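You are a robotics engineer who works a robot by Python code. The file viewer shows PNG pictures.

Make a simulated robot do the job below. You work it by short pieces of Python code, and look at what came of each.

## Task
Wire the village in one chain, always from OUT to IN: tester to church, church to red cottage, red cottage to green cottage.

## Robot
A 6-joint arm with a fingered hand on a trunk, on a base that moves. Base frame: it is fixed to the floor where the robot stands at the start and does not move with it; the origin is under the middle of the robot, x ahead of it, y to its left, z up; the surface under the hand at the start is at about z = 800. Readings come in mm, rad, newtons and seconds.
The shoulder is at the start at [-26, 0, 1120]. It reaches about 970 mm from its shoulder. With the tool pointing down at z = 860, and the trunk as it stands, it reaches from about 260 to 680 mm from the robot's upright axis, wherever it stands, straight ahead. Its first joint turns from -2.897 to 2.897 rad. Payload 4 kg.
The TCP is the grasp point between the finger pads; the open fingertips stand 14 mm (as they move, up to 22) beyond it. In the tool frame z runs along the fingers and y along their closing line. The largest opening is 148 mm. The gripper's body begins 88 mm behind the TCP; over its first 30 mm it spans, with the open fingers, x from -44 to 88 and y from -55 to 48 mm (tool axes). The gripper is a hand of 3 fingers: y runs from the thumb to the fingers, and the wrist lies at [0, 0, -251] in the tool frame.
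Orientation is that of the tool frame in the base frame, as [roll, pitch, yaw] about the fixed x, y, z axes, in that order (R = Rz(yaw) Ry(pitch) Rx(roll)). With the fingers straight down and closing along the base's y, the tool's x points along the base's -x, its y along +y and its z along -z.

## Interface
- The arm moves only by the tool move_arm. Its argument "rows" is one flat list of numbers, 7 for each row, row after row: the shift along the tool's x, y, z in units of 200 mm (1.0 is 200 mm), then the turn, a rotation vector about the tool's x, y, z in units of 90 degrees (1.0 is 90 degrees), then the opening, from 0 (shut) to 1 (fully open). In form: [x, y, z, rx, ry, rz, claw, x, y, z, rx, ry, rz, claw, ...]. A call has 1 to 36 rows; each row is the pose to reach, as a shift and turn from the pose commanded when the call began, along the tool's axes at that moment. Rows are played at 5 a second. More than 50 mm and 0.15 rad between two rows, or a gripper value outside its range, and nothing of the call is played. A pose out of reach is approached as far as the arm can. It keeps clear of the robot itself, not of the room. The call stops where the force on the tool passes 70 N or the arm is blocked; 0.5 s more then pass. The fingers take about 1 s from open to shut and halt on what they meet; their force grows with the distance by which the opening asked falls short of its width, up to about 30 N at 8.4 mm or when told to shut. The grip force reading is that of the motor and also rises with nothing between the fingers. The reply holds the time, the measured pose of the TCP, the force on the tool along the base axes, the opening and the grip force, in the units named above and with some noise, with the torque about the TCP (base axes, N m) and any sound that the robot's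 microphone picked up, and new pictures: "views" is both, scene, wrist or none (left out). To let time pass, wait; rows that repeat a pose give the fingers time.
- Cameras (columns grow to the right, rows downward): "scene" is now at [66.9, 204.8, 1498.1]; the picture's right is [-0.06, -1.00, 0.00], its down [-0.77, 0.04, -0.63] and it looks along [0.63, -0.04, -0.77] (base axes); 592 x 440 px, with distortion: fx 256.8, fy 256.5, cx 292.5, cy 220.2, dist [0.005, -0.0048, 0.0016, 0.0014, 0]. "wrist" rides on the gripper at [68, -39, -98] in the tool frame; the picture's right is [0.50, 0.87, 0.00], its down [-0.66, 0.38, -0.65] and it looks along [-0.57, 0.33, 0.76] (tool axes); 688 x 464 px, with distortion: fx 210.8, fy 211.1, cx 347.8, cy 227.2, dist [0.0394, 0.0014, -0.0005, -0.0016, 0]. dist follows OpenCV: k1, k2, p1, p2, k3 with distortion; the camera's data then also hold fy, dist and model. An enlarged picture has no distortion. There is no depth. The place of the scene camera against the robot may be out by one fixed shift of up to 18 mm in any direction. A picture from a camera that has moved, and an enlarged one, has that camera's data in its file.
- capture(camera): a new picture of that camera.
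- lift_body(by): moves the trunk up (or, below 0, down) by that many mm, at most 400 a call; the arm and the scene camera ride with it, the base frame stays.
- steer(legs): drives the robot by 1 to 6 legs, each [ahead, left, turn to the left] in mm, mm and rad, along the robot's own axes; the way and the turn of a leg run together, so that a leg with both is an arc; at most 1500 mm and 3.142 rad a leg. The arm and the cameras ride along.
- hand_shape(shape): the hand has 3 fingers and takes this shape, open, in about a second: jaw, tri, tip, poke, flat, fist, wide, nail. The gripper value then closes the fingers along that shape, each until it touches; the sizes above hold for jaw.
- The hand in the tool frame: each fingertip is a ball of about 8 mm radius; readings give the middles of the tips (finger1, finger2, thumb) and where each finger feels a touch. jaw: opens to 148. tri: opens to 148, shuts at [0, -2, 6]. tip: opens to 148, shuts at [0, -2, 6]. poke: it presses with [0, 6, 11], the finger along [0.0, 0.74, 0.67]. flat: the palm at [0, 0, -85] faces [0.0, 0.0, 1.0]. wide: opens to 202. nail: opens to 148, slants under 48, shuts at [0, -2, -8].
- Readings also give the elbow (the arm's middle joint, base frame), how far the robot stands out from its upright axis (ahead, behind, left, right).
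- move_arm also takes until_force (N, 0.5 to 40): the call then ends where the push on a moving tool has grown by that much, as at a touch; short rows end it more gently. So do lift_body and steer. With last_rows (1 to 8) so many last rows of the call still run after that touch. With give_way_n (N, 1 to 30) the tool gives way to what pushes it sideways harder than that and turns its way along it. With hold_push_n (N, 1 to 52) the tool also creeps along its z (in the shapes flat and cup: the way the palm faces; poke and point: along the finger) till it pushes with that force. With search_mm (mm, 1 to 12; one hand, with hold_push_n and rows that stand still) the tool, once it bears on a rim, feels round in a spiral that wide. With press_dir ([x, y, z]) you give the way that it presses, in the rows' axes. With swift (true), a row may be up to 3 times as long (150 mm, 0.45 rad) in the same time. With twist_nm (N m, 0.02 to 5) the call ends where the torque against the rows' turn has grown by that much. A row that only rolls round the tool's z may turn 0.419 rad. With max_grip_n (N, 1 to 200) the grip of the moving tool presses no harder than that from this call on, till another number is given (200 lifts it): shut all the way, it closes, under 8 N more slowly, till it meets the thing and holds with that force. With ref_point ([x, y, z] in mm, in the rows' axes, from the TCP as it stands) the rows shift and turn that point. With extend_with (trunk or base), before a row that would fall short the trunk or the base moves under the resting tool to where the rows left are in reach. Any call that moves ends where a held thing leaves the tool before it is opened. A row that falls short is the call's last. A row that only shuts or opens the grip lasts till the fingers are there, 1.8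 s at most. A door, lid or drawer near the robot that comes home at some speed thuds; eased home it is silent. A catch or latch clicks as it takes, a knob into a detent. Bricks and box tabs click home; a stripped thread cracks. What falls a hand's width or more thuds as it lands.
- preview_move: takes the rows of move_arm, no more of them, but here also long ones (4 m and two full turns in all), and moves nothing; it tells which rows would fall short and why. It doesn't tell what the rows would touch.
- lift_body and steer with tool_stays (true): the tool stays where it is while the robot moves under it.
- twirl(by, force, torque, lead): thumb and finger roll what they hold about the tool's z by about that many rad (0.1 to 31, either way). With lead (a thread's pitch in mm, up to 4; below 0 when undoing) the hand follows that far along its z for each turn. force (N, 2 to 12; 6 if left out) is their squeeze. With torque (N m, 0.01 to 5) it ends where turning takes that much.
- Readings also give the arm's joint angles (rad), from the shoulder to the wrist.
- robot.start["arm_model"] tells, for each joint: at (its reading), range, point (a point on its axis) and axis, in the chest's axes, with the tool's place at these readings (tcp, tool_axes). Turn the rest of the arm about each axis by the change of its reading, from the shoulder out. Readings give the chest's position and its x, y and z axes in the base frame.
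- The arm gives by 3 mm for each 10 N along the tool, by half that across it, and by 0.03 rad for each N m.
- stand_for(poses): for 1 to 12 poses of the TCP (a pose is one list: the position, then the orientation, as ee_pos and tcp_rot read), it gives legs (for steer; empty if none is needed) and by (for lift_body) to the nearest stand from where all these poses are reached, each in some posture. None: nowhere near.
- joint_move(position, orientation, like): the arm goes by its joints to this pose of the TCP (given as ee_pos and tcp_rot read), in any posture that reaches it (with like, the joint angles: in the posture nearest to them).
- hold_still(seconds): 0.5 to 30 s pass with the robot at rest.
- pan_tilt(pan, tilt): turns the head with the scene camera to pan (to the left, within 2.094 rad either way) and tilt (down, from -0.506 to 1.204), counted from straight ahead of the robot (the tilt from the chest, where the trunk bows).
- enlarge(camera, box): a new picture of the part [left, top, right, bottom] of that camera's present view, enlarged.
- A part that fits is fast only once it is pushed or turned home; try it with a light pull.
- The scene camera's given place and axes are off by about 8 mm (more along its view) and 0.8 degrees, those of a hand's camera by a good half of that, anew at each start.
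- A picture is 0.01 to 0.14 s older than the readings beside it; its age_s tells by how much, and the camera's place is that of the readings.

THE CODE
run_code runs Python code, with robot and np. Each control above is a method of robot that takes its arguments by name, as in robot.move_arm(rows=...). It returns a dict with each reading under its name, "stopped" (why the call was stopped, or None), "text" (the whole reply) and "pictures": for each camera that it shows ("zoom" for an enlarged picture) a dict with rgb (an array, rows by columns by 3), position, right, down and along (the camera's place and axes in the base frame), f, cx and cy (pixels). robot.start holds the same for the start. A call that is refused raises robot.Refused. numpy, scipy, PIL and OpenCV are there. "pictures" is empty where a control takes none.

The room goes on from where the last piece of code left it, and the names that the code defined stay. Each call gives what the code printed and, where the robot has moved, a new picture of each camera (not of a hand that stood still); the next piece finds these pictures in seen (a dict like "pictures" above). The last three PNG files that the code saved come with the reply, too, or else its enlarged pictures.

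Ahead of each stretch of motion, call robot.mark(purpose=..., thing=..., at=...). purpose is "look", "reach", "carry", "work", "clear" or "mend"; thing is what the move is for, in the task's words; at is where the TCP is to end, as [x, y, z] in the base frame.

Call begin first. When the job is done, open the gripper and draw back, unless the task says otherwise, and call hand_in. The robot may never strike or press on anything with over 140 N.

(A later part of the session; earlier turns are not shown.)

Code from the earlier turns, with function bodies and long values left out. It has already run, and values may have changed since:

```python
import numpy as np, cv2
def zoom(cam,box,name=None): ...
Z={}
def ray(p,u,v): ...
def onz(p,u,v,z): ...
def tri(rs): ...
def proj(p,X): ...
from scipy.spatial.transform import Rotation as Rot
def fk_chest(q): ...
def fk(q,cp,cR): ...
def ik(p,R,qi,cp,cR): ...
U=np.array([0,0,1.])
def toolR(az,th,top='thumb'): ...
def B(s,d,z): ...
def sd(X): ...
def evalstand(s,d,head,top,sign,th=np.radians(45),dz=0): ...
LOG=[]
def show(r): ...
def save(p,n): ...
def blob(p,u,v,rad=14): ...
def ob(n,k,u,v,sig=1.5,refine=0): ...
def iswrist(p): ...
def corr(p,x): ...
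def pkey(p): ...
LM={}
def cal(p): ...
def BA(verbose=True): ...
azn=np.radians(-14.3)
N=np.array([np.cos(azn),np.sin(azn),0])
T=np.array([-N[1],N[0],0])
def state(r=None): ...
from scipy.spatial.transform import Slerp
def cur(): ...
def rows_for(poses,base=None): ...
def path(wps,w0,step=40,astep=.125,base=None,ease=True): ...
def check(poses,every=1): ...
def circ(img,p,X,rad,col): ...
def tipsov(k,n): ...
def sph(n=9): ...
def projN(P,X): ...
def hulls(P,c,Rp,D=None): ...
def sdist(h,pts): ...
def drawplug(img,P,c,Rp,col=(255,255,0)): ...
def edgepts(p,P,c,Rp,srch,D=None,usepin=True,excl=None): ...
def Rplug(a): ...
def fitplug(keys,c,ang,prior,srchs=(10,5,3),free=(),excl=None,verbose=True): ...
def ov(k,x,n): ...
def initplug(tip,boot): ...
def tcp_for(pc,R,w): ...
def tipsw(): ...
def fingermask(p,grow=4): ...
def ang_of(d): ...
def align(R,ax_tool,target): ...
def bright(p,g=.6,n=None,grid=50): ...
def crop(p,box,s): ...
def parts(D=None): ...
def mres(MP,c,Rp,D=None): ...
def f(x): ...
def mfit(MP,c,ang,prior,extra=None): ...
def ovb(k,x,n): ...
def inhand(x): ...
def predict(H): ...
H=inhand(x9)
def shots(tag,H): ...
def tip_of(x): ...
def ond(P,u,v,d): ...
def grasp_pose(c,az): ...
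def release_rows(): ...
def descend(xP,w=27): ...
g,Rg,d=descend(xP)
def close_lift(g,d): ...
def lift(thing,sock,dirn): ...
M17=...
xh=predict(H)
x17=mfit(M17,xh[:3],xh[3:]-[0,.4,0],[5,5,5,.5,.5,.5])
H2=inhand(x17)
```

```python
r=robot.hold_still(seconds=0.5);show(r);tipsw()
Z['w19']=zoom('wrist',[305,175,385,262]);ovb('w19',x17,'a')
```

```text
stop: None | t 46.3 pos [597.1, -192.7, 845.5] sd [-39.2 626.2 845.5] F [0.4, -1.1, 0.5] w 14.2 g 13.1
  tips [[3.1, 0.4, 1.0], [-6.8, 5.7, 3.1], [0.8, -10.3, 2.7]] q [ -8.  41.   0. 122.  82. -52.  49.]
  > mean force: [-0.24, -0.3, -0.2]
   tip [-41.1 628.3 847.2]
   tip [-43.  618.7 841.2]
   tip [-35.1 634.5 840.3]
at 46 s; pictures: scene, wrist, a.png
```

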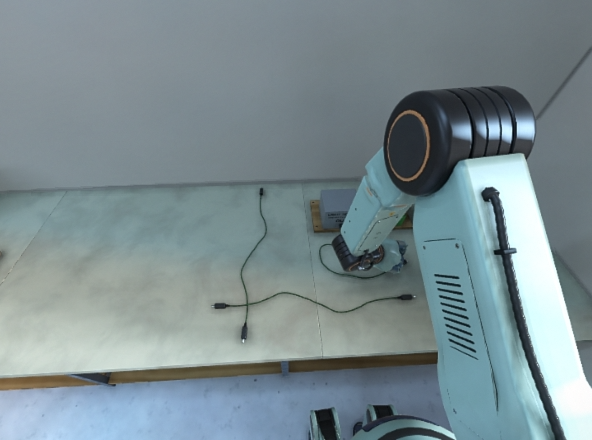

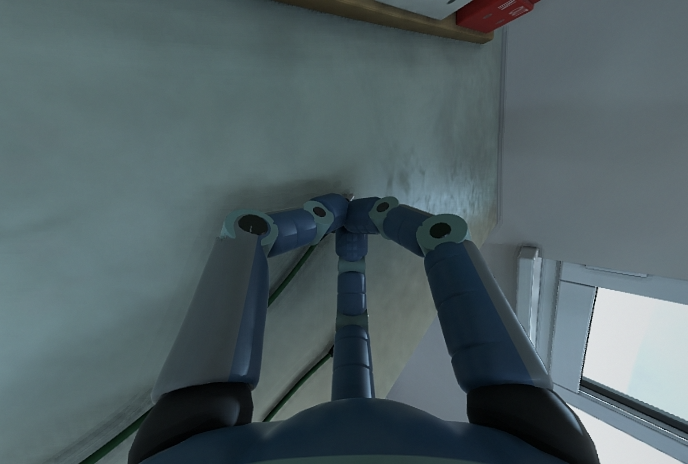

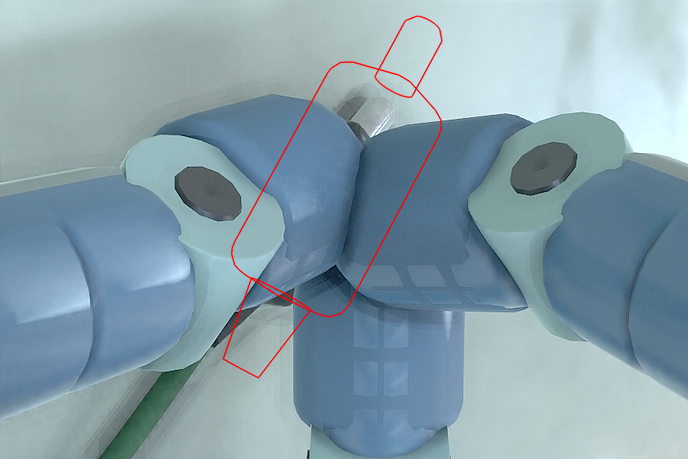

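```python
p,R=cur()
robot.mark(purpose='mend',thing='first lead, plug for the church IN',at=[float(x) for x in p-24*d])
ps=[(p-8*d+1*U,R,14),(p-16*d+2*U,R,20),(p-22*d+3*U,R,24),(p-24*d+3*U,R,27),(p-24*d+3*U,R,27),(p-24*d+3*U,R,27)]
r=robot.move_arm(rows=rows_for(ps),views='wrist');show(r)
Z['w20']=zoom('wrist',[295,160,385,235]);bright(Z['w20'],n='a',g=.55)
```

```text
stop: None | t 47.8 pos [594.3, -166.3, 848.7] sd [-14.4 617.  848.7] F [-0.1, -0.1, -0.1] w 26.0 g 0.0
  tips [[17.8, 11.3, 5.9], [-19.0, 10.5, 5.6], [0.1, -19.9, 5.8]] q [-12.  41.   0. 124.  85. -53.  50.]
  > mean force: [0.25, -0.33, -0.22]
  > joints allow a turn about the tool's z of: [2.094, -3.84]
at 48 s; pictures: scene, wrist, a.png
```

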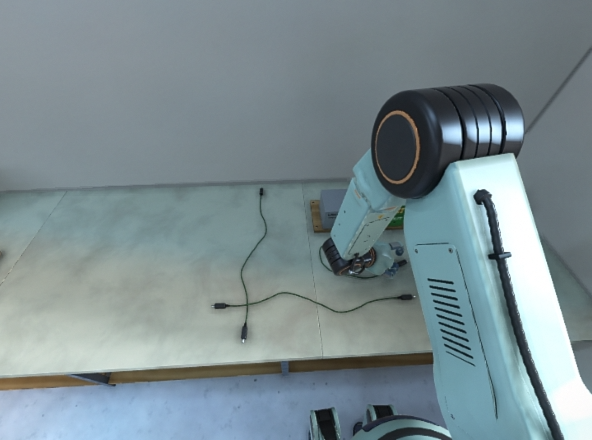

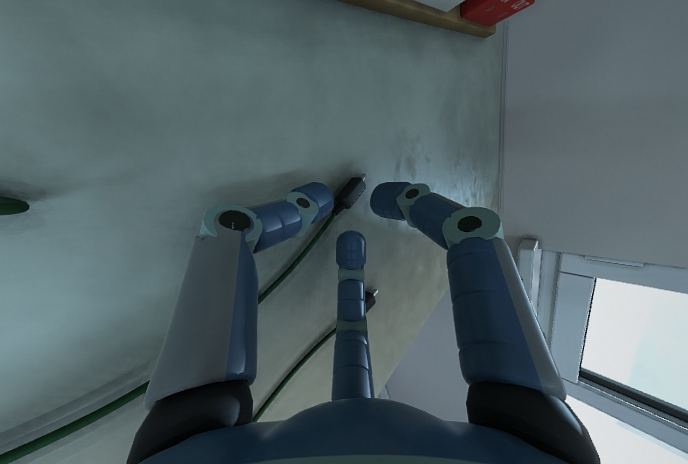

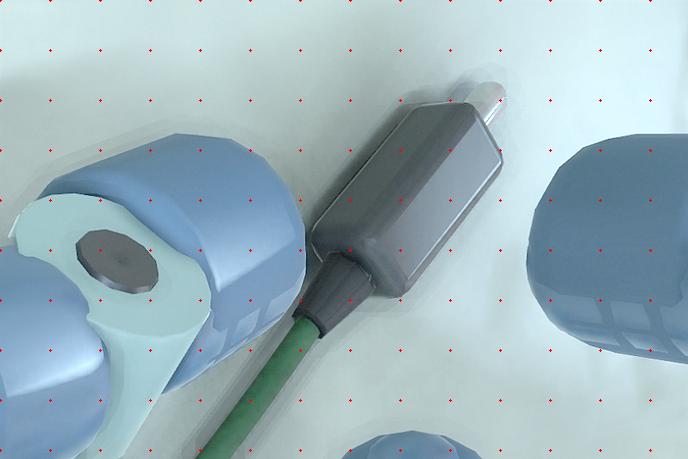

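```python
M20={'w20':[[(312,237),(316,222),(360,166),(408,108),(430,103),(470,104),(487,127),(503,156),(500,174),(450,238),(408,291),(395,297),(376,292),(320,260)],[(466,99),(478,85),(492,81),(504,90),(503,103),(488,124)],[(326,260),(310,287),(293,316),(320,338),(348,315),(372,292)]]}
xP=mfit(M20,np.r_[B(-45,622,806.1)],[azn-1.35,0,0],[15,15,.1,.4,.01,.01]);ovb('w20',xP,'a')
BACK=6.5
g,Rg,d=descend(xP)
def close_soft(g,gn=12,w=10):
    p,R=cur();e=g-p;e[2]=0
    ps=[(p+e-0.2*U,R,23.5)]+[(p+e+dz*U,R,ww) for dz,ww in[(-1.1,20),(-1.9,17),(-2.4,13.5),(-2.6,w),(-2.6,w),(-2.6,w),(-2.6,w)]]
    r=robot.move_arm(rows=rows_for(ps),max_grip_n=gn);show(r);tipsw();return r
r=close_soft(g)
Z['w21']=zoom('wrist',[305,175,385,262]);ovb('w21',xP,'b')
p,R=cur()
for t in r['fingertips']: print('tip in plug frame',Rplug(xP[3:]).T@(p+R@np.array(t)-xP[:3]))
```

```text
c sd [-61.1 622.2 806.1] +- [0.1 0.1 0.1] yaw vs N,pitch down,roll [-67.8   0.5   0.1] +- [0.3 0.4 0.6] tip sd [-83.2 631.3 805.9] rms 1.39
stop: None | t 49.3 pos [585.7, -209.1, 825.7] sd [-58.  619.2 825.7] F [0.1, 0.0, 0.1] w 26.0 g 0.1
  tips [[17.8, 11.3, 5.9], [-19.0, 10.5, 5.6], [0.1, -19.9, 5.8]] q [ -6.  44.   0. 123.  78. -51.  53.]
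  > joints allow a turn about the tool's z of: [2.094, -3.84]
stop: stopped in row 6: the force on the tool changed by as much as was asked; the commanded pose now lies on the row's line, as far along as the tool got | t 50.9 pos [589.5, -206.1, 821.5] sd [-54.1 622.1 821.5] F [-0.1, 1.2, 0.1] w 26.1 g 0.1
  tips [[17.8, 11.3, 5.9], [-19.0, 10.5, 5.6], [0.1, -19.9, 5.8]] q [ -6.  45.   0. 122.  79. -52.  53.]
  > touch: [-, -, [-5.1, -23.3, 14.9]]
  > joints allow a turn about the tool's z of: [2.094, -3.84]
  > stopped in row 6: the force on the tool changed by as much as was asked; the commanded pose now lies on the row's line, as far along as the tool got
   tip [-70.8 627.9 834.5]
   tip [-58.8 604.  809.2]
   tip [-46.2 637.6 810.1]
target [-55.3 619.9 818.1]
stop: None | t 52.8 pos [585.2, -205.8, 819.1] sd [-54.9 617.9 819.1] F [-0.8, -0.3, 1.4] w 18.5 g 12.3
  tips [[1.4, 0.8, -1.7], [-9.7, 8.2, 4.3], [-0.4, -13.9, 3.9]] q [ -6.  45.   0. 122.  78. -52.  54.]
  > mean force: [-0.2, 0.0, 1.14]
  > touch: [[-3.3, 4.2, 6.4], [-8.6, 2.2, 2.4], [-2.5, -9.3, 4.1]]
  > joints allow a turn about the tool's z of: [1.92, -3.84]
   tip [-54.6 617.8 821.4]
   tip [-60.1 607.1 813.1]
   tip [-49.1 628.3 810.9]
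tip in plug frame [-7.9 -1.6 15.3]
tip in plug frame [ -6.8 -13.6   7. ]
tip in plug frame [-8.9 10.2  4.7]
at 53 s; pictures: scene, wrist, a.png, b.png
```

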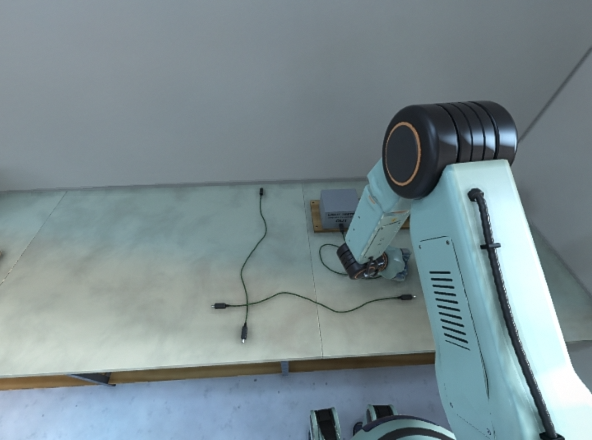

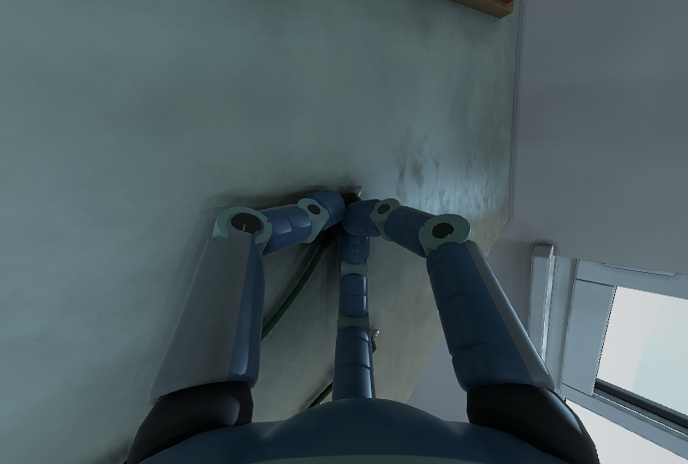

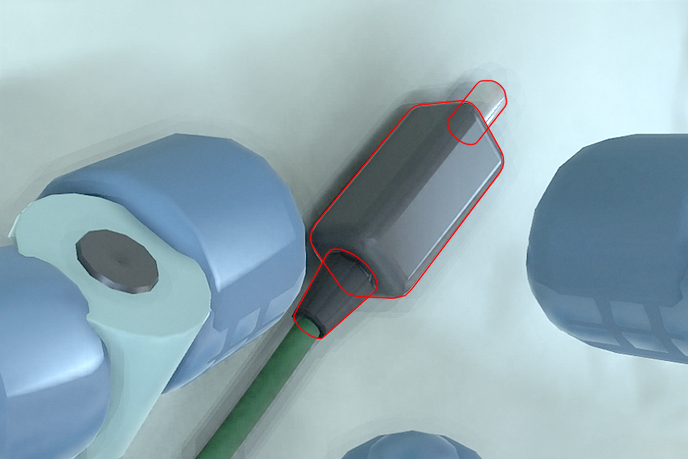

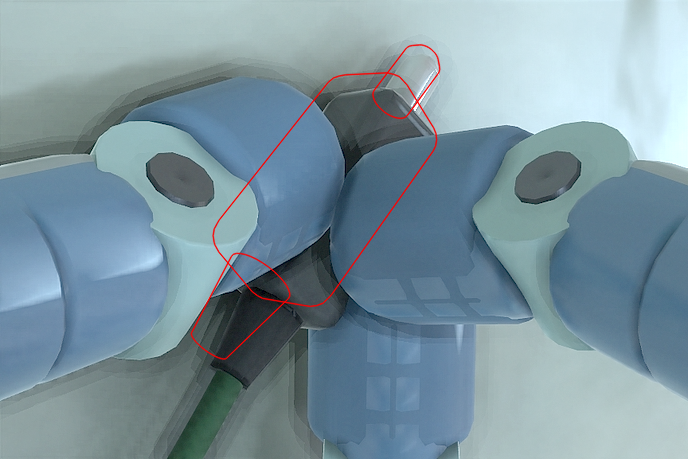

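```python
p,R=cur()
robot.mark(purpose='carry',thing='first lead to the church IN',at=[float(x) for x in LM['cIN']-30*N+13*U])
ps=[(p+dz*U-ds*T,R,10) for dz,ds in[(1.5,0),(4,0),(8,1),(12,3),(16,6),(19,10),(21,14),(22,17)]]
r=robot.move_arm(rows=rows_for(ps));show(r);tipsw()
def shots(tag):
    Z[tag+'p']=zoom('wrist',[332,174,384,213]);Z[tag+'b']=zoom('wrist',[312,222,362,260])
    bright(Z[tag+'p'],n='a');bright(Z[tag+'b'],n='b')
shots('w22')
```

```text
stop: None | t 54.8 pos [580.4, -222.4, 842.2] sd [-72.2 617.3 842.2] F [-0.2, -0.6, 0.7] w 17.7 g 12.1
  tips [[0.4, 1.0, -1.0], [-11.6, 7.4, 3.7], [-0.4, -13.9, 3.9]] q [ -4.  42.   0. 124.  77. -51.  52.]
  > touch: [-, [-7.9, 1.7, 4.6], [-2.2, -8.8, 3.9]]
  > joints allow a turn about the tool's z of: [2.094, -3.84]
   tip [-72.2 616.6 843.5]
   tip [-75.8 605.7 834.9]
   tip [-66.4 627.8 834. ]
at 55 s; pictures: scene, wrist, a.png, b.png
```

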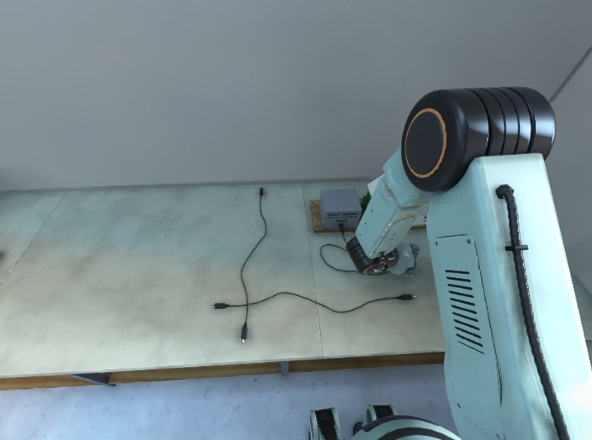

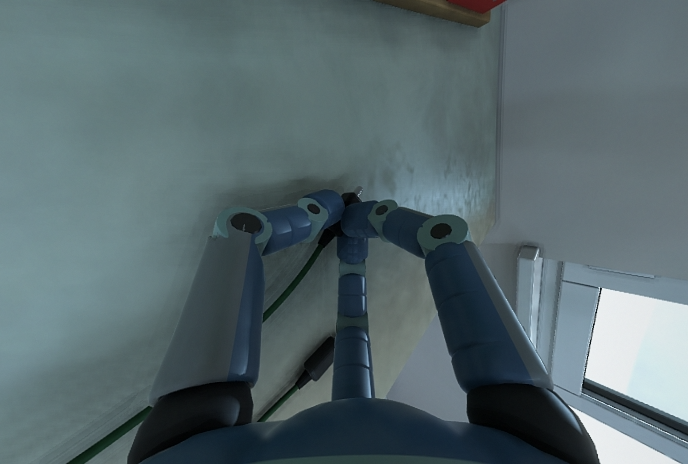

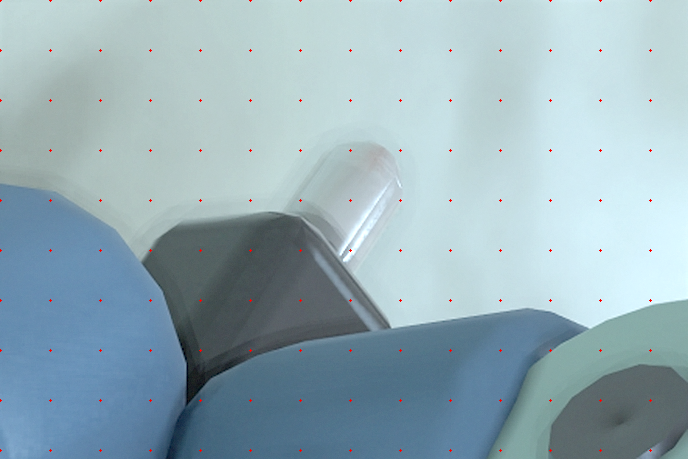

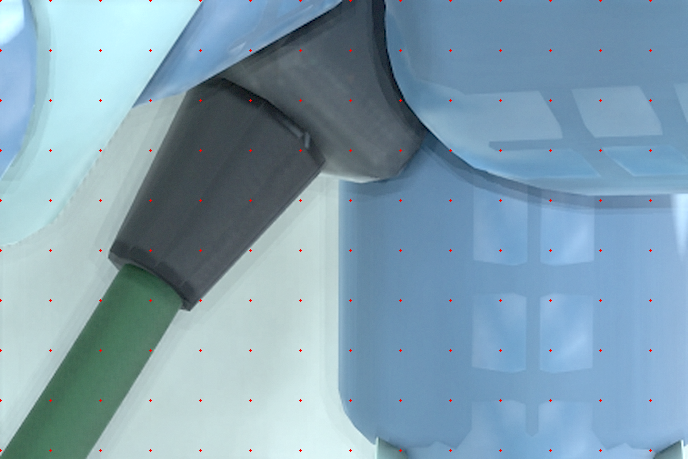

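```python
M22={'w22p':[[(143,260),(160,238),(180,222),(225,217),(275,212),(300,216),(343,263),(388,325)],[(298,196),(330,155),(350,143),(380,145),(398,165),(402,186),(378,224),(351,260)],[]],
 'w22b':[[(325,175),(360,182),(390,178),(410,160),(422,138)],[],[(188,92),(150,172),(109,256),(188,310),(250,246),(318,174)]]}
xh=predict(H);x22=mfit(M22,xh[:3],xh[3:]-[0,.2,0],[5,5,5,.5,.5,.5]);ovb('w22p',x22,'a');ovb('w22b',x22,'b')
H2=inhand(x22)
def grip_rel(H):
    for t in LOG[-1]['fingertips']: print('tip in plug frame',H['R'].T@(np.array(t)-H['c']))
grip_rel(H2)
```

```text
c sd [-78.5 620.4 826.9] +- [0.3 0.3 0.5] yaw vs N,pitch down,roll [-64.1  -1.8  -6.4] +- [0.6 0.7 2.3] tip sd [-100.   630.8  827.7] rms 1.68
tip in plug frame [-6.9 -2.5 16.6]
tip in plug frame [ -8.6 -12.9   6.9]
tip in plug frame [-7.5 11.1  8.6]
at 55 s; pictures: a.png, b.png
```

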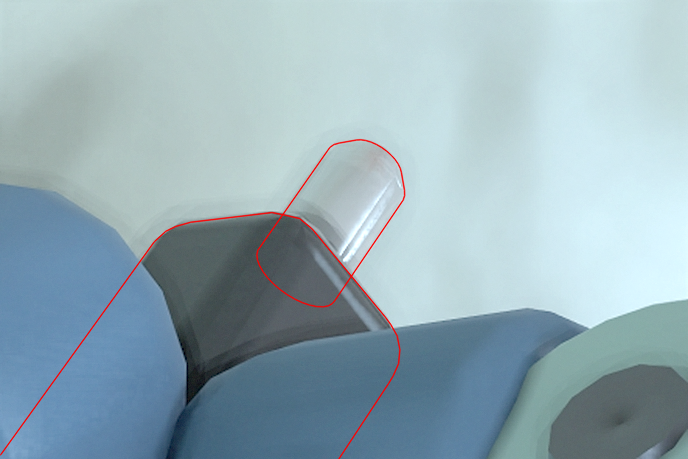

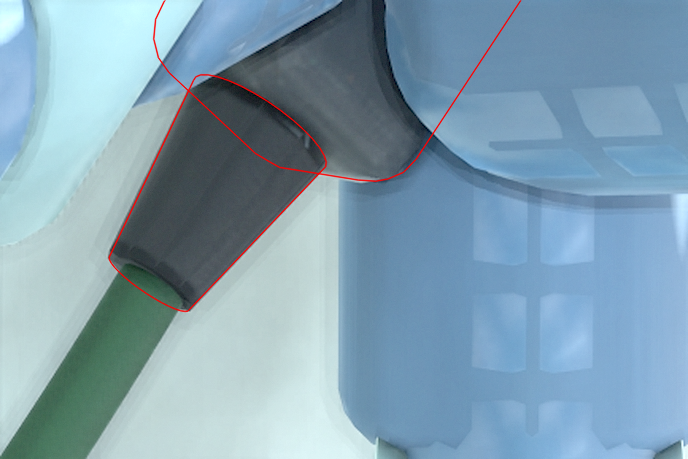

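```python
def to_socket(H,sock,via=(),gap=7,w=10,step=26,astep=.11):
    p,R=cur();Ri=align(R,H['ax'],N);pre=LM[sock]-gap*N-Ri@H['tip']
    sl=Slerp([0,1],Rot.from_matrix([R,Ri]))
    wps=[(x,sl(t).as_matrix(),w) for x,t in via]+[(pre-16*N+2*U,Ri,w),(pre,Ri,w)]
    ps=path(wps,w,step=step,astep=astep);check(ps,4);print('pre',sd(pre),'tilt',np.degrees(np.arccos(-Ri[2,2])).round(1))
    return ps
def run(ps,**k):
    for i in range(0,len(ps),36):
        r=robot.move_arm(rows=rows_for(ps[i:i+36],base=None if i==0 else ps[i-1][:2]),**k);show(r)
        if r['stopped']: break
    return r
ps=to_socket(H2,'cIN',via=[(B(-135,650,855),.55)])
r=run(ps+[ps[-1]],views='wrist');tipsw()
Z['w23p']=zoom('wrist',[335,160,395,212]);Z['w23b']=zoom('wrist',[312,222,362,260]);bright(Z['w23p'],n='a');bright(Z['w23b'],n='b')
```

```text
0 [-78.2 619.  843.9] [ -2.  41. 126.  72. -50.  53.] 0.0 10
4 [-121.   640.3  854. ] [ 12.  38. 132.  30. -49.  60.] 0.0 10
8 [-156.9  671.1  854.8] [ 28.  39. 127. -14. -45.  66.] 0.0 10
12 [-170.5  717.7  852.2] [ 33.  43. 115. -40. -39.  77.] 0.0 10
pre [-170.5  717.7  852.2] tilt 50.2
stop: None | t 58.0 pos [652.9, -343.2, 851.9] sd [-171.3  717.4  851.9] F [-0.6, -0.3, 0.1] w 17.7 g 12.4
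  tips [[0.9, -0.3, -2.2], [-11.1, 6.6, 4.2], [-0.4, -13.9, 3.9]] q [ 32.  43.   0. 115. -39. -40.  76.]
  > touch: [-, [-9.0, 1.6, 4.0], [-2.4, -10.0, 3.4]]
  > joints allow a turn about the tool's z of: [1.571, -4.363]
   tip [-170.5  716.2  853.8]
   tip [-182.5  715.9  844.4]
   tip [-159.4  716.6  843.7]
at 58 s; pictures: scene, wrist, a.png, b.png
```

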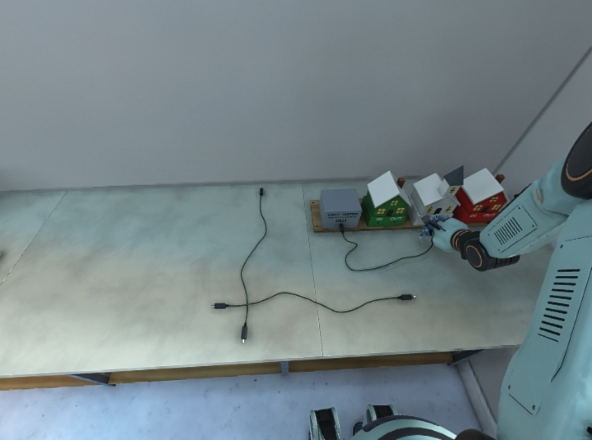

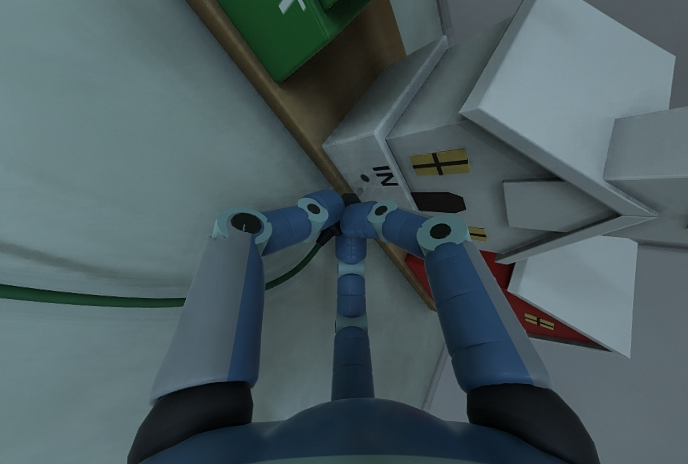

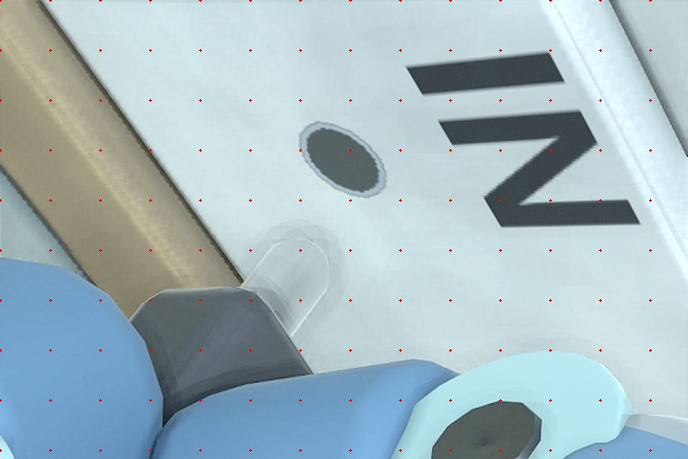

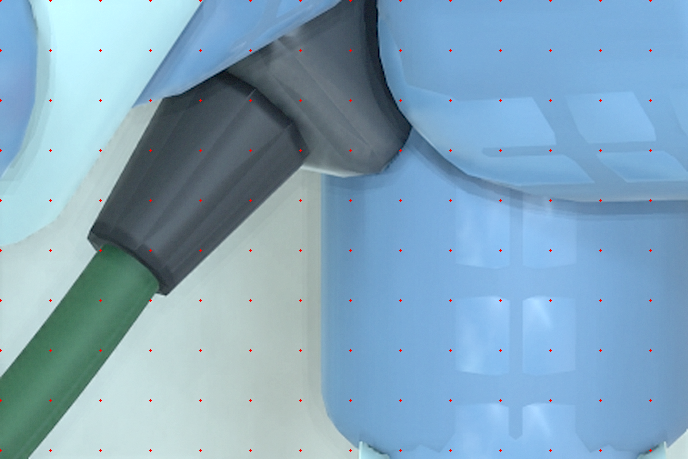

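```python
M23={'w23p':[[(132,317),(150,298),(168,290),(205,288),(243,287),(258,297),(290,340),(311,374)],[(242,282),(258,261),(277,243),(298,237),(318,245),(329,265),(328,282),(310,310),(293,335)],[]],
 'w23b':[[(305,167),(340,175),(378,174),(398,153),(410,130)],[],[(162,100),(125,168),(88,237),(166,294),(235,231),(300,168)]]}
xh=predict(H2);x23=mfit(M23,xh[:3],xh[3:],[5,5,5,.5,.5,.5]);ovb('w23p',x23,'a');ovb('w23b',x23,'b')
print('hole',sd(ond(cal(Z['w23p']),343.5,159.5,LM['cIN']@N)),sd(LM['cIN']))
H2=inhand(x23);grip_rel(H2)
Z['s23']=zoom('scene',[410,208,450,242]);ovb('s23',x23,'c')
```

```text
c sd [-171.   724.4  836.6] +- [0.2 0.4 0.5] yaw vs N,pitch down,roll [-2.7 -0.8 -4.3] +- [0.4 0.6 1.9] tip sd [-172.1  748.2  837. ] rms 1.12
hole [-168.8  755.2  838.3] [-170.6  755.2  836.7]
tip in plug frame [-8.  -1.2 17.2]
tip in plug frame [ -7.8 -12.5   7. ]
tip in plug frame [-8.2 10.6  8. ]
at 58 s; pictures: a.png, b.png, c.png
```

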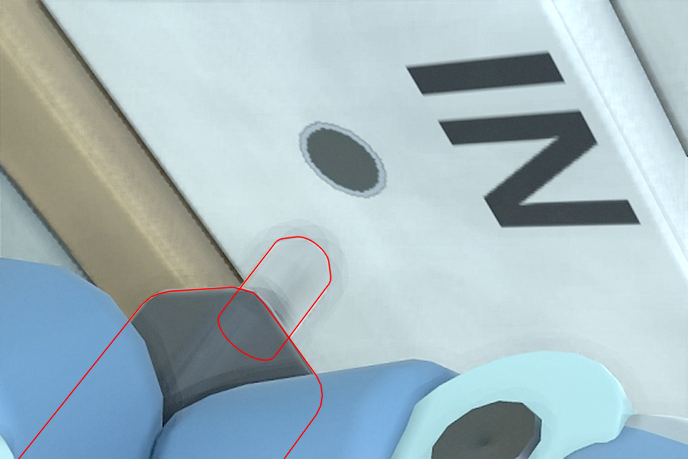

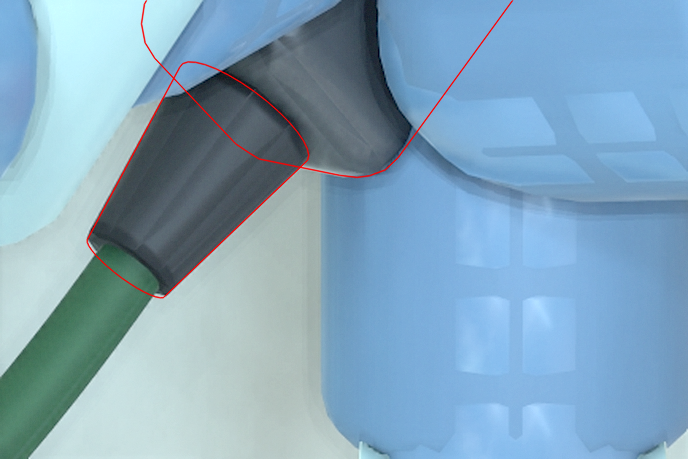

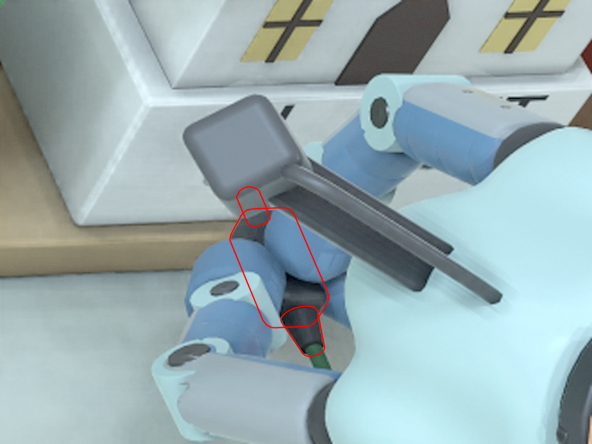

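```python
def slide_in(x,hole,thing,w=10,uf=6):
    p,R=cur();Hh=inhand(x);tip=tip_of(x);Ri=align(R,Hh['ax'],N)
    gap=(hole-tip)@N;off=hole-tip-gap*N;print('offset',sd(off),'gap',round(gap,1))
    p1=tip+off-Ri@Hh['tip']
    robot.mark(purpose='work',thing=thing,at=[float(v) for v in p1+(gap+9)*N])
    ds=[max(0,gap-5),max(.5,gap-3.2)]+list(np.arange(gap-1.7,gap+13,1.5))
    r=robot.move_arm(rows=rows_for([(p1+d*N,Ri,w) for d in ds]),until_force=uf);show(r)
    p2,R2=cur();dep=(p2+R2@Hh['tip']-hole);print('tip vs hole',sd(dep),'F sd',sd(np.array(r['force'])));return Hh
hole=onz(cal(Z['w23p']),343.5,159.5,836.8);print(sd(hole))
H2=slide_in(x23,hole,'first lead into the church IN')
shots('w24')
```

```text
[-169.9  756.3  836.8]
offset [ 2.3 -0.  -0.2] gap 8.1
stop: stopped in row 10: the force on the tool changed by as much as was asked; the commanded pose now lies on the row's line, as far along as the tool got | t 60.5 pos [665.5, -345.0, 852.4] sd [-169.9  730.1  852.4] F [-0.9, 1.6, -1.0] w 17.8 g 12.1
  tips [[0.9, -0.3, -2.2], [-12.3, 5.4, 4.1], [0.2, -14.6, 5.4]] q [ 32.  43.   0. 112. -45. -38.  80.]
  > touch: [-, [-8.8, 0.7, 3.9], [-2.9, -9.8, 4.3]]
  > joints allow a turn about the tool's z of: [1.571, -4.363]
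  > stopped in row 10: the force on the tool changed by as much as was asked; the commanded pose now lies on the row's line, as far along as the tool got
tip vs hole [0.6 4.3 0.2] F sd [ 1.3 -1.3 -1. ]
at 60 s; pictures: scene, wrist, a.png, b.png
```

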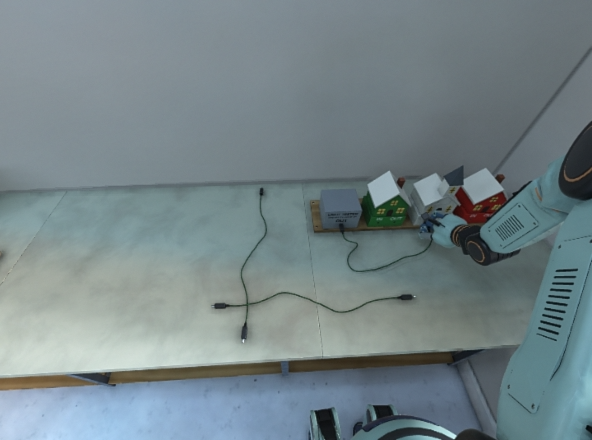

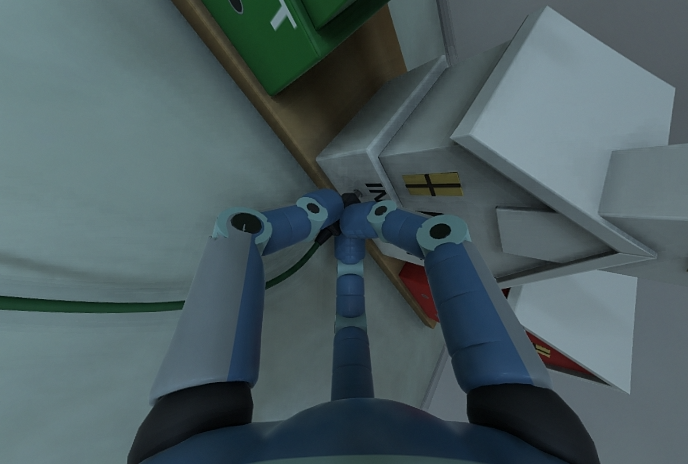

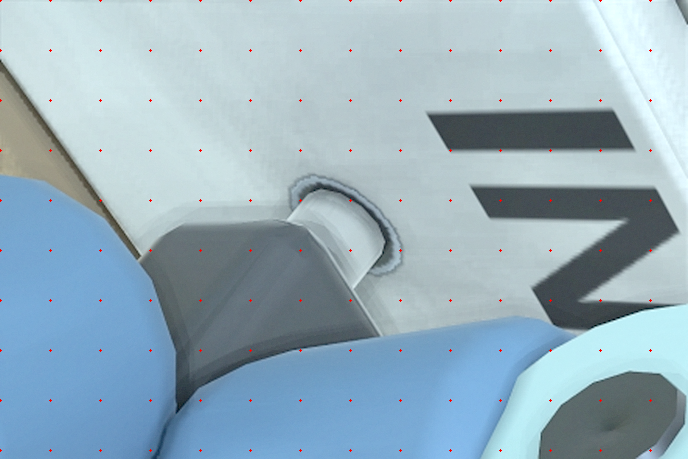

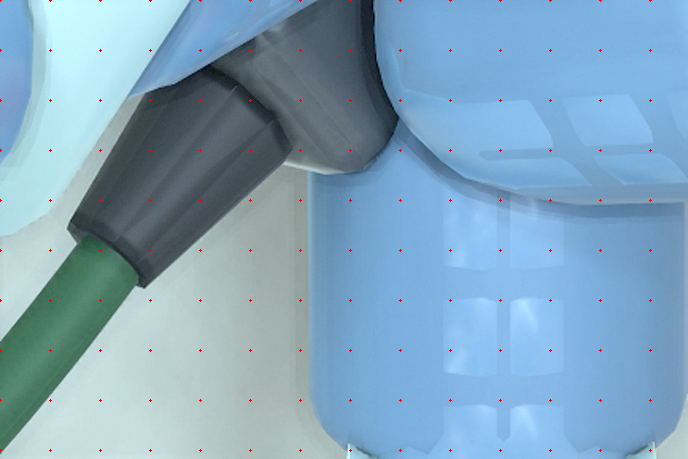

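```python
def push_home(Hh,hole,w=10,far=13.6,uf=16,**k):
    p,R=cur()
    r=robot.move_arm(rows=rows_for([(p+d*N,R,w) for d in np.arange(1.5,far,1.2)]),until_force=uf,**k);show(r)
    p2,R2=cur();print('moved',sd(p2-p),'tip vs hole',sd(p2+R2@Hh['tip']-hole),'F sd',sd(np.array(r['force'])));return r
r=push_home(H2,hole);shots('w25')
```

```text
stop: None | t 62.9 pos [673.3, -347.6, 853.5] sd [-170.5  738.3  853.5] F [-10.8, 1.6, 1.2] w 18.0 g 12.0
  tips [[0.9, -0.3, -2.2], [-12.1, 4.6, 4.1], [0.2, -14.6, 5.4]] q [ 32.  44.   0. 110. -45. -36.  81.]
  > touch: [-, [-10.6, 0.8, 3.9], [-3.0, -10.0, 3.5]]
  > joints allow a turn about the tool's z of: [1.571, -4.363]
  > heard: snap
moved [-0.6  8.2  1.1] tip vs hole [-0.  12.4  1. ] F sd [ -1.1 -10.9   1.2]
at 63 s; pictures: scene, wrist, a.png, b.png
```

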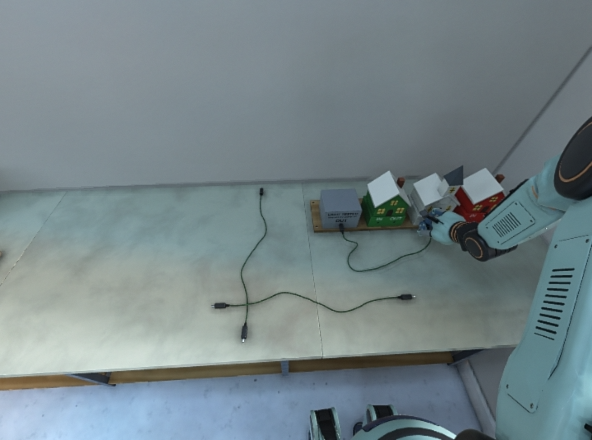

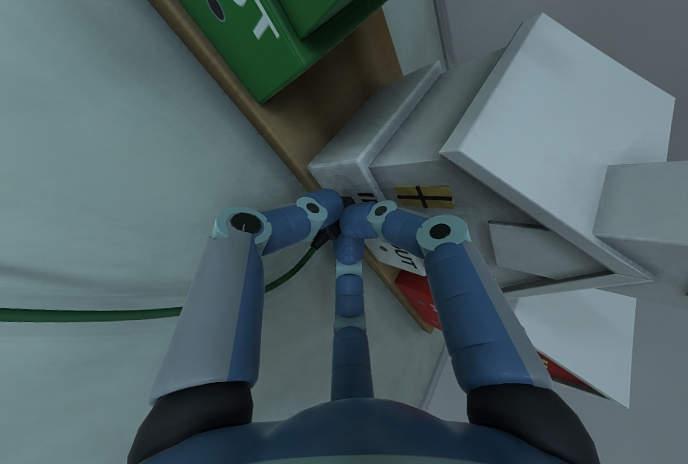

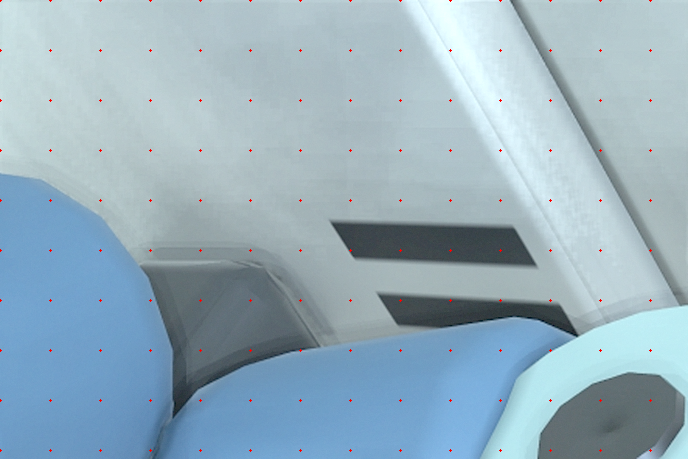

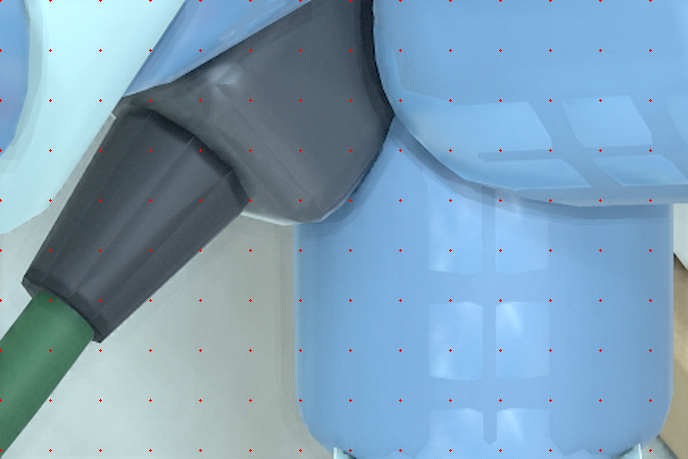

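```python
def pull_check(w=10,extra=1.7):
    p,R=cur();F=-np.array(LOG[-1]['force'])@N;b=.54*F
    r=robot.move_arm(rows=rows_for([(p-d*N,R,w) for d in [b/2,b,b+extra/2,b+extra,b+extra,b+extra,b+extra]]));show(r)
    print('moved',sd(np.array(r['ee_pos'])-p),'F sd',sd(np.array(r['force'])));return r
r=pull_check();shots('w26')
```

```text
stop: None | t 64.4 pos [671.1, -346.9, 851.6] sd [-170.4  736.   851.6] F [1.1, -0.2, -0.3] w 17.1 g 11.7
  tips [[0.9, -0.3, -2.2], [-10.2, 6.6, 4.4], [0.1, -14.1, 4.0]] q [ 32.  44.   0. 111. -45. -37.  81.]
  > mean force: [1.68, -0.41, -0.42]
  > touch: [-, [-8.9, 2.4, 4.0], [-2.2, -10.5, 4.0]]
  > joints allow a turn about the tool's z of: [1.571, -4.363]
moved [ 0.1 -2.3 -1.9] F sd [ 0.1  1.1 -0.3]
at 64 s; pictures: scene, wrist, a.png, b.png
```

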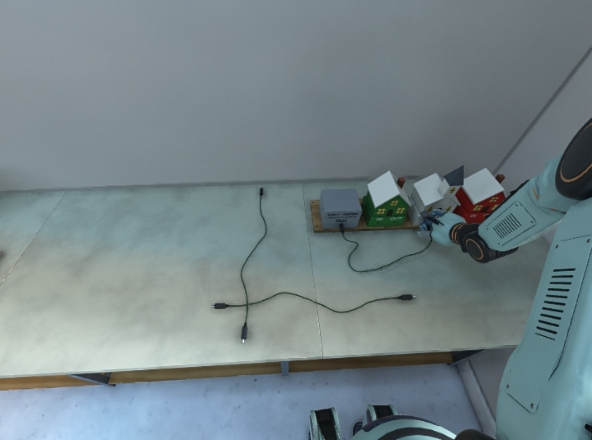

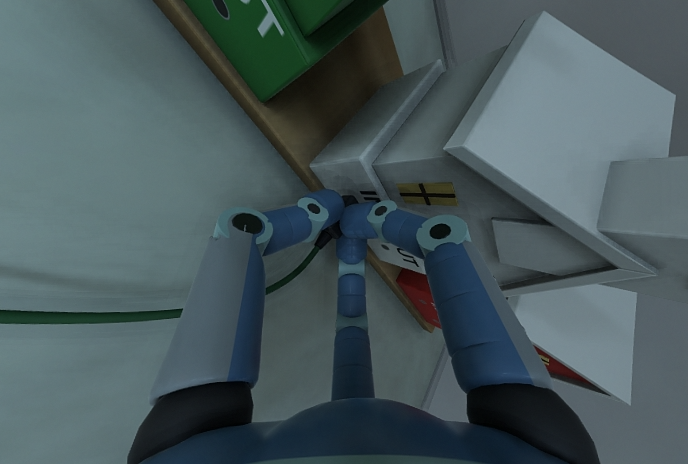

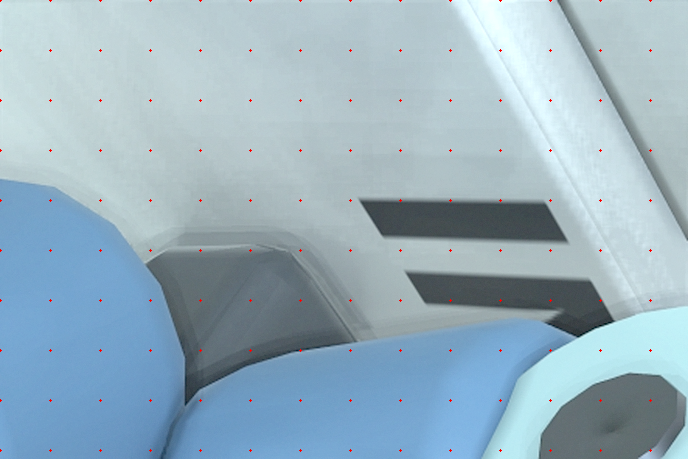

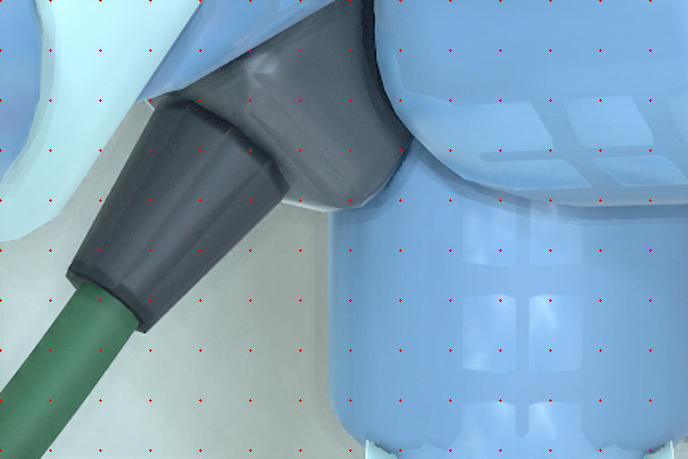

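```python
def release(thing,back=5):
    p,R=cur()
    robot.mark(purpose='clear',thing=thing,at=[float(v) for v in p-20*N+24*U])
    ps=[(p,R,10),(p,R,10),(p-back*.35*N,R,10),(p-back*.7*N,R,10),(p-back*N,R,10),(p-(back+1)*N,R,15)]
    r=robot.move_arm(rows=rows_for(ps),max_grip_n=3);show(r);print('F sd',sd(np.array(r['force'])))
    p,R=cur()
    ps=[(p-1.5*N,R,19),(p-4*N+1*U,R,23),(p-7*N+4*U,R,26.5),(p-11*N+12*U,R,27),(p-16*N+25*U,R,27)]
    r=robot.move_arm(rows=rows_for(ps));show(r);return r
def hover(c,az,thing,via=(),step=32,astep=.12):
    g,Rg,d=grasp_pose(c,az);p,R=cur();sl=Slerp([0,1],Rot.from_matrix([R,Rg]))
    robot.mark(purpose='reach',thing=thing,at=[float(v) for v in g])
    lat=np.cross(U,d)
    ps=path([(x,sl(t).as_matrix(),27) for x,t in via]+[(g+31*U-28*d+8*lat,Rg,27)],27,step=step,astep=astep);check(ps,4)
    return ps
r=release('first lead at the church IN')
Z['w27']=zoom('wrist',[290,130,430,235]);bright(Z['w27'],n='a',grid=0)
cB,aB=initplug(LM['Br_tip'].copy(),LM['Br_boot'].copy())
ps=hover(cB,aB[0],'second lead, plug for the church OUT',via=[(B(-120,640,900),.35)])
r=run(ps+[ps[-1]],views='both')
Z['w28']=zoom('wrist',[295,160,385,235]);bright(Z['w28'],n='b',g=.55)
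```

```text
stop: None | t 66.1 pos [666.9, -344.8, 851.2] sd [-169.4  731.4  851.2] F [2.4, -1.1, 0.0] w 16.1 g 3.2
  tips [[9.4, 4.8, 3.6], [-11.9, 7.1, 5.3], [0.2, -15.1, 5.6]] q [ 32.  43.   0. 112. -44. -38.  80.]
  > touch: [-, [-8.6, 0.6, 4.6], [-3.2, -9.1, 5.0]]
  > joints allow a turn about the tool's z of: [1.571, -4.363]
F sd [-0.5  2.6  0. ]
stop: None | t 67.6 pos [650.6, -341.0, 876.8] sd [-169.7  714.7  876.8] F [0.8, 0.5, 0.4] w 26.3 g 0.1
  tips [[17.5, 9.9, 6.0], [-18.1, 10.3, 5.8], [0.2, -20.5, 6.4]] q [ 34.  39.   0. 116. -47. -38.  81.]
  > joints allow a turn about the tool's z of: [1.571, -4.363]
0 [-164.9  706.4  881. ] [ 33.  38. 119. -40. -38.  78.] 0.0 27
4 [-122.8  643.5  899.9] [ 18.  29. 136.  14. -43.  60.] 0.0 27
8 [-73.8 586.8 891.8] [ -1.  30. 138.  62. -49.  55.] 0.0 27
12 [-18.9 534.4 861.4] [-14.  38. 129. 102. -55.  53.] 0.0 27
14 [ -3.4 521.7 849.1] [-16.  41. 125. 111. -56.  53.] 0.0 27
stop: None | t 71.0 pos [505.0, -133.0, 849.7] sd [ -4.1 522.2 849.7] F [0.4, 0.7, 0.2] w 26.4 g 0.1
  tips [[19.2, 10.1, 5.4], [-18.1, 10.3, 5.8], [0.2, -20.5, 6.4]] q [-16.  40.   0. 126. 110. -56.  53.]
  > joints allow a turn about the tool's z of: [2.094, -3.84]
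at 71 s; pictures: scene, wrist, a.png, b.png
```

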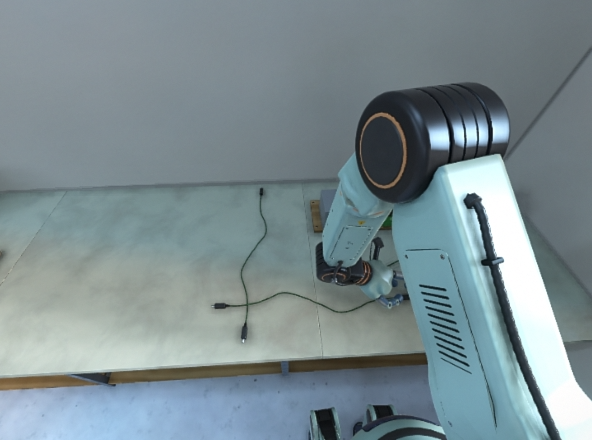

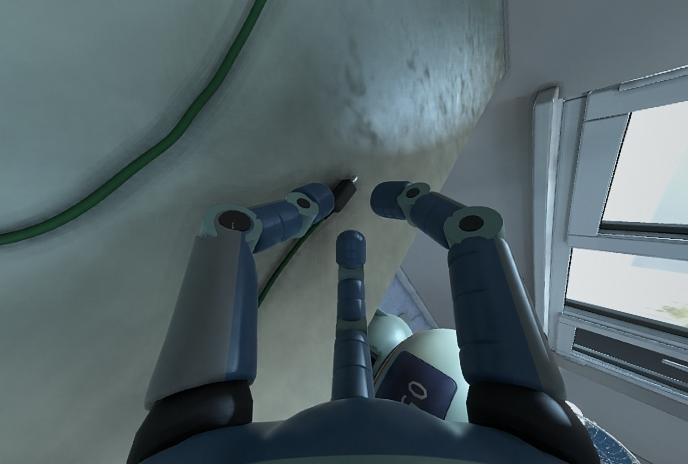

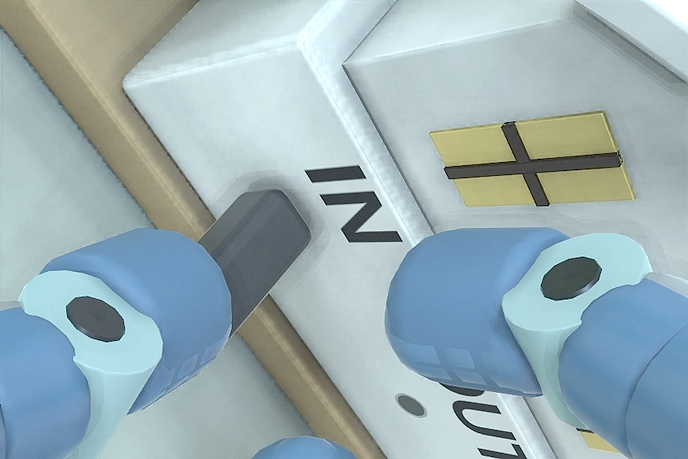

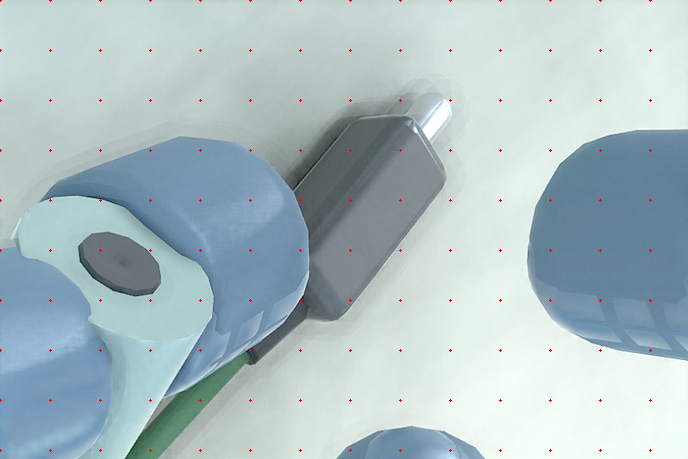

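```python
M28={'w28':[[(295,190),(325,152),(353,121),(375,116),(410,117),(428,143),(445,171),(440,190),(395,252),(345,313),(332,320),(312,318)],[(405,112),(420,96),(437,92),(450,101),(450,115),(431,141)],[(252,364),(280,341),(303,321)]]}
xP=mfit(M28,np.r_[cB[:2],806.1],aB,[15,15,.1,.4,.01,.01]);ovb('w28',xP,'a')
def descend(xP,w=27):
    g,Rg,d=grasp_pose(xP[:3],xP[3]);p,R=cur()
    ps=path([(g+13*U-3*d,Rg,w),(g+7.5*U,Rg,w)],w,step=13,astep=.05)
    r=robot.move_arm(rows=rows_for(ps));show(r)
    p,R=cur();e=g-p;e[2]=0;h=p[2]-g[2];e*=.5
    r=robot.move_arm(rows=rows_for([(p+e*min(1,i/2)-1.4*i*U,Rg,w) for i in range(1,int(h/1.4)+3)]),until_force=2);show(r);tipsw()
    print('target',sd(g));return g,Rg,d
def close_soft(g,gn=7,w=10):
    p,R=cur();e=g-p;e[2]=0;e*=.5
    ps=[(p+e-0.3*U,R,23.5)]+[(p+e+dz*U,R,ww) for dz,ww in[(-1.2,20),(-2.0,17),(-2.5,13.5),(-2.7,w),(-2.7,w),(-2.7,w),(-2.7,w)]]
    r=robot.move_arm(rows=rows_for(ps),max_grip_n=gn);show(r);tipsw();p,R=cur()
    for t in r['fingertips']: print('tip in plug frame',Rplug(xP[3:]).T@(p+R@np.array(t)-xP[:3]))
    return r
g,Rg,d=descend(xP)
r=close_soft(g)
Z['w29']=zoom('wrist',[305,175,385,262]);ovb('w29',xP,'b')
```

```text
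c sd [-36.7 514.3 806.1] +- [0.1 0.2 0.1] yaw vs N,pitch down,roll [-90.4   0.5  -0.3] +- [0.4 0.7 0.7] tip sd [-60.6 514.2 805.9] rms 1.25
stop: None | t 72.4 pos [488.5, -155.1, 825.2] sd [-29.6 511.7 825.2] F [0.1, 0.6, -0.1] w 26.4 g 0.1
  tips [[19.2, 10.1, 5.4], [-18.1, 10.3, 5.8], [0.2, -20.5, 6.4]] q [-13.  44.   0. 127. 104. -54.  58.]
  > joints allow a turn about the tool's z of: [1.92, -4.014]
stop: stopped in row 6: the force on the tool changed by as much as was asked; the commanded pose now lies on the row's line, as far along as the tool got | t 74.0 pos [491.0, -157.6, 820.2] sd [-31.4 514.7 820.2] F [0.2, 0.1, 2.0] w 26.4 g 0.1
  tips [[19.2, 10.1, 5.4], [-18.1, 10.3, 5.8], [0.2, -20.5, 6.4]] q [-12.  44.   0. 126. 104. -54.  58.]
  > touch: [-, -, [-5.3, -22.1, 15.3]]
  > joints allow a turn about the tool's z of: [1.92, -4.014]
  > stopped in row 6: the force on the tool changed by as much as was asked; the commanded pose now lies on the row's line, as far along as the tool got
   tip [-49.1 515.5 833.9]
   tip [-29.4 496.7 808.4]
   tip [-30.4 532.6 808.3]
target [-30.5 514.4 818.1]
stop: None | t 76.0 pos [491.6, -156.8, 818.6] sd [-30.5 515.1 818.6] F [0.1, -0.4, 2.1] w 19.3 g 7.1
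  tips [[7.7, 3.5, 1.2], [-10.4, 8.1, 3.6], [-0.8, -14.6, 4.8]] q [-13.  45.   0. 126. 104. -54.  59.]
  > mean force: [-0.04, -0.1, 0.88]
  > touch: [-, [-7.7, 3.0, 3.9], [-1.2, -8.7, 3.6]]
  > joints allow a turn about the tool's z of: [1.92, -4.014]
   tip [-36.7 515.9 824.5]
   tip [-30.2 502.9 812.5]
   tip [-29.5 527.3 809.3]
tip in plug frame [-0.2  1.5 18.4]
tip in plug frame [ -6.5 -11.5   6.3]
tip in plug frame [-7.4 12.9  3.3]
at 76 s; pictures: scene, wrist, a.png, b.png
```

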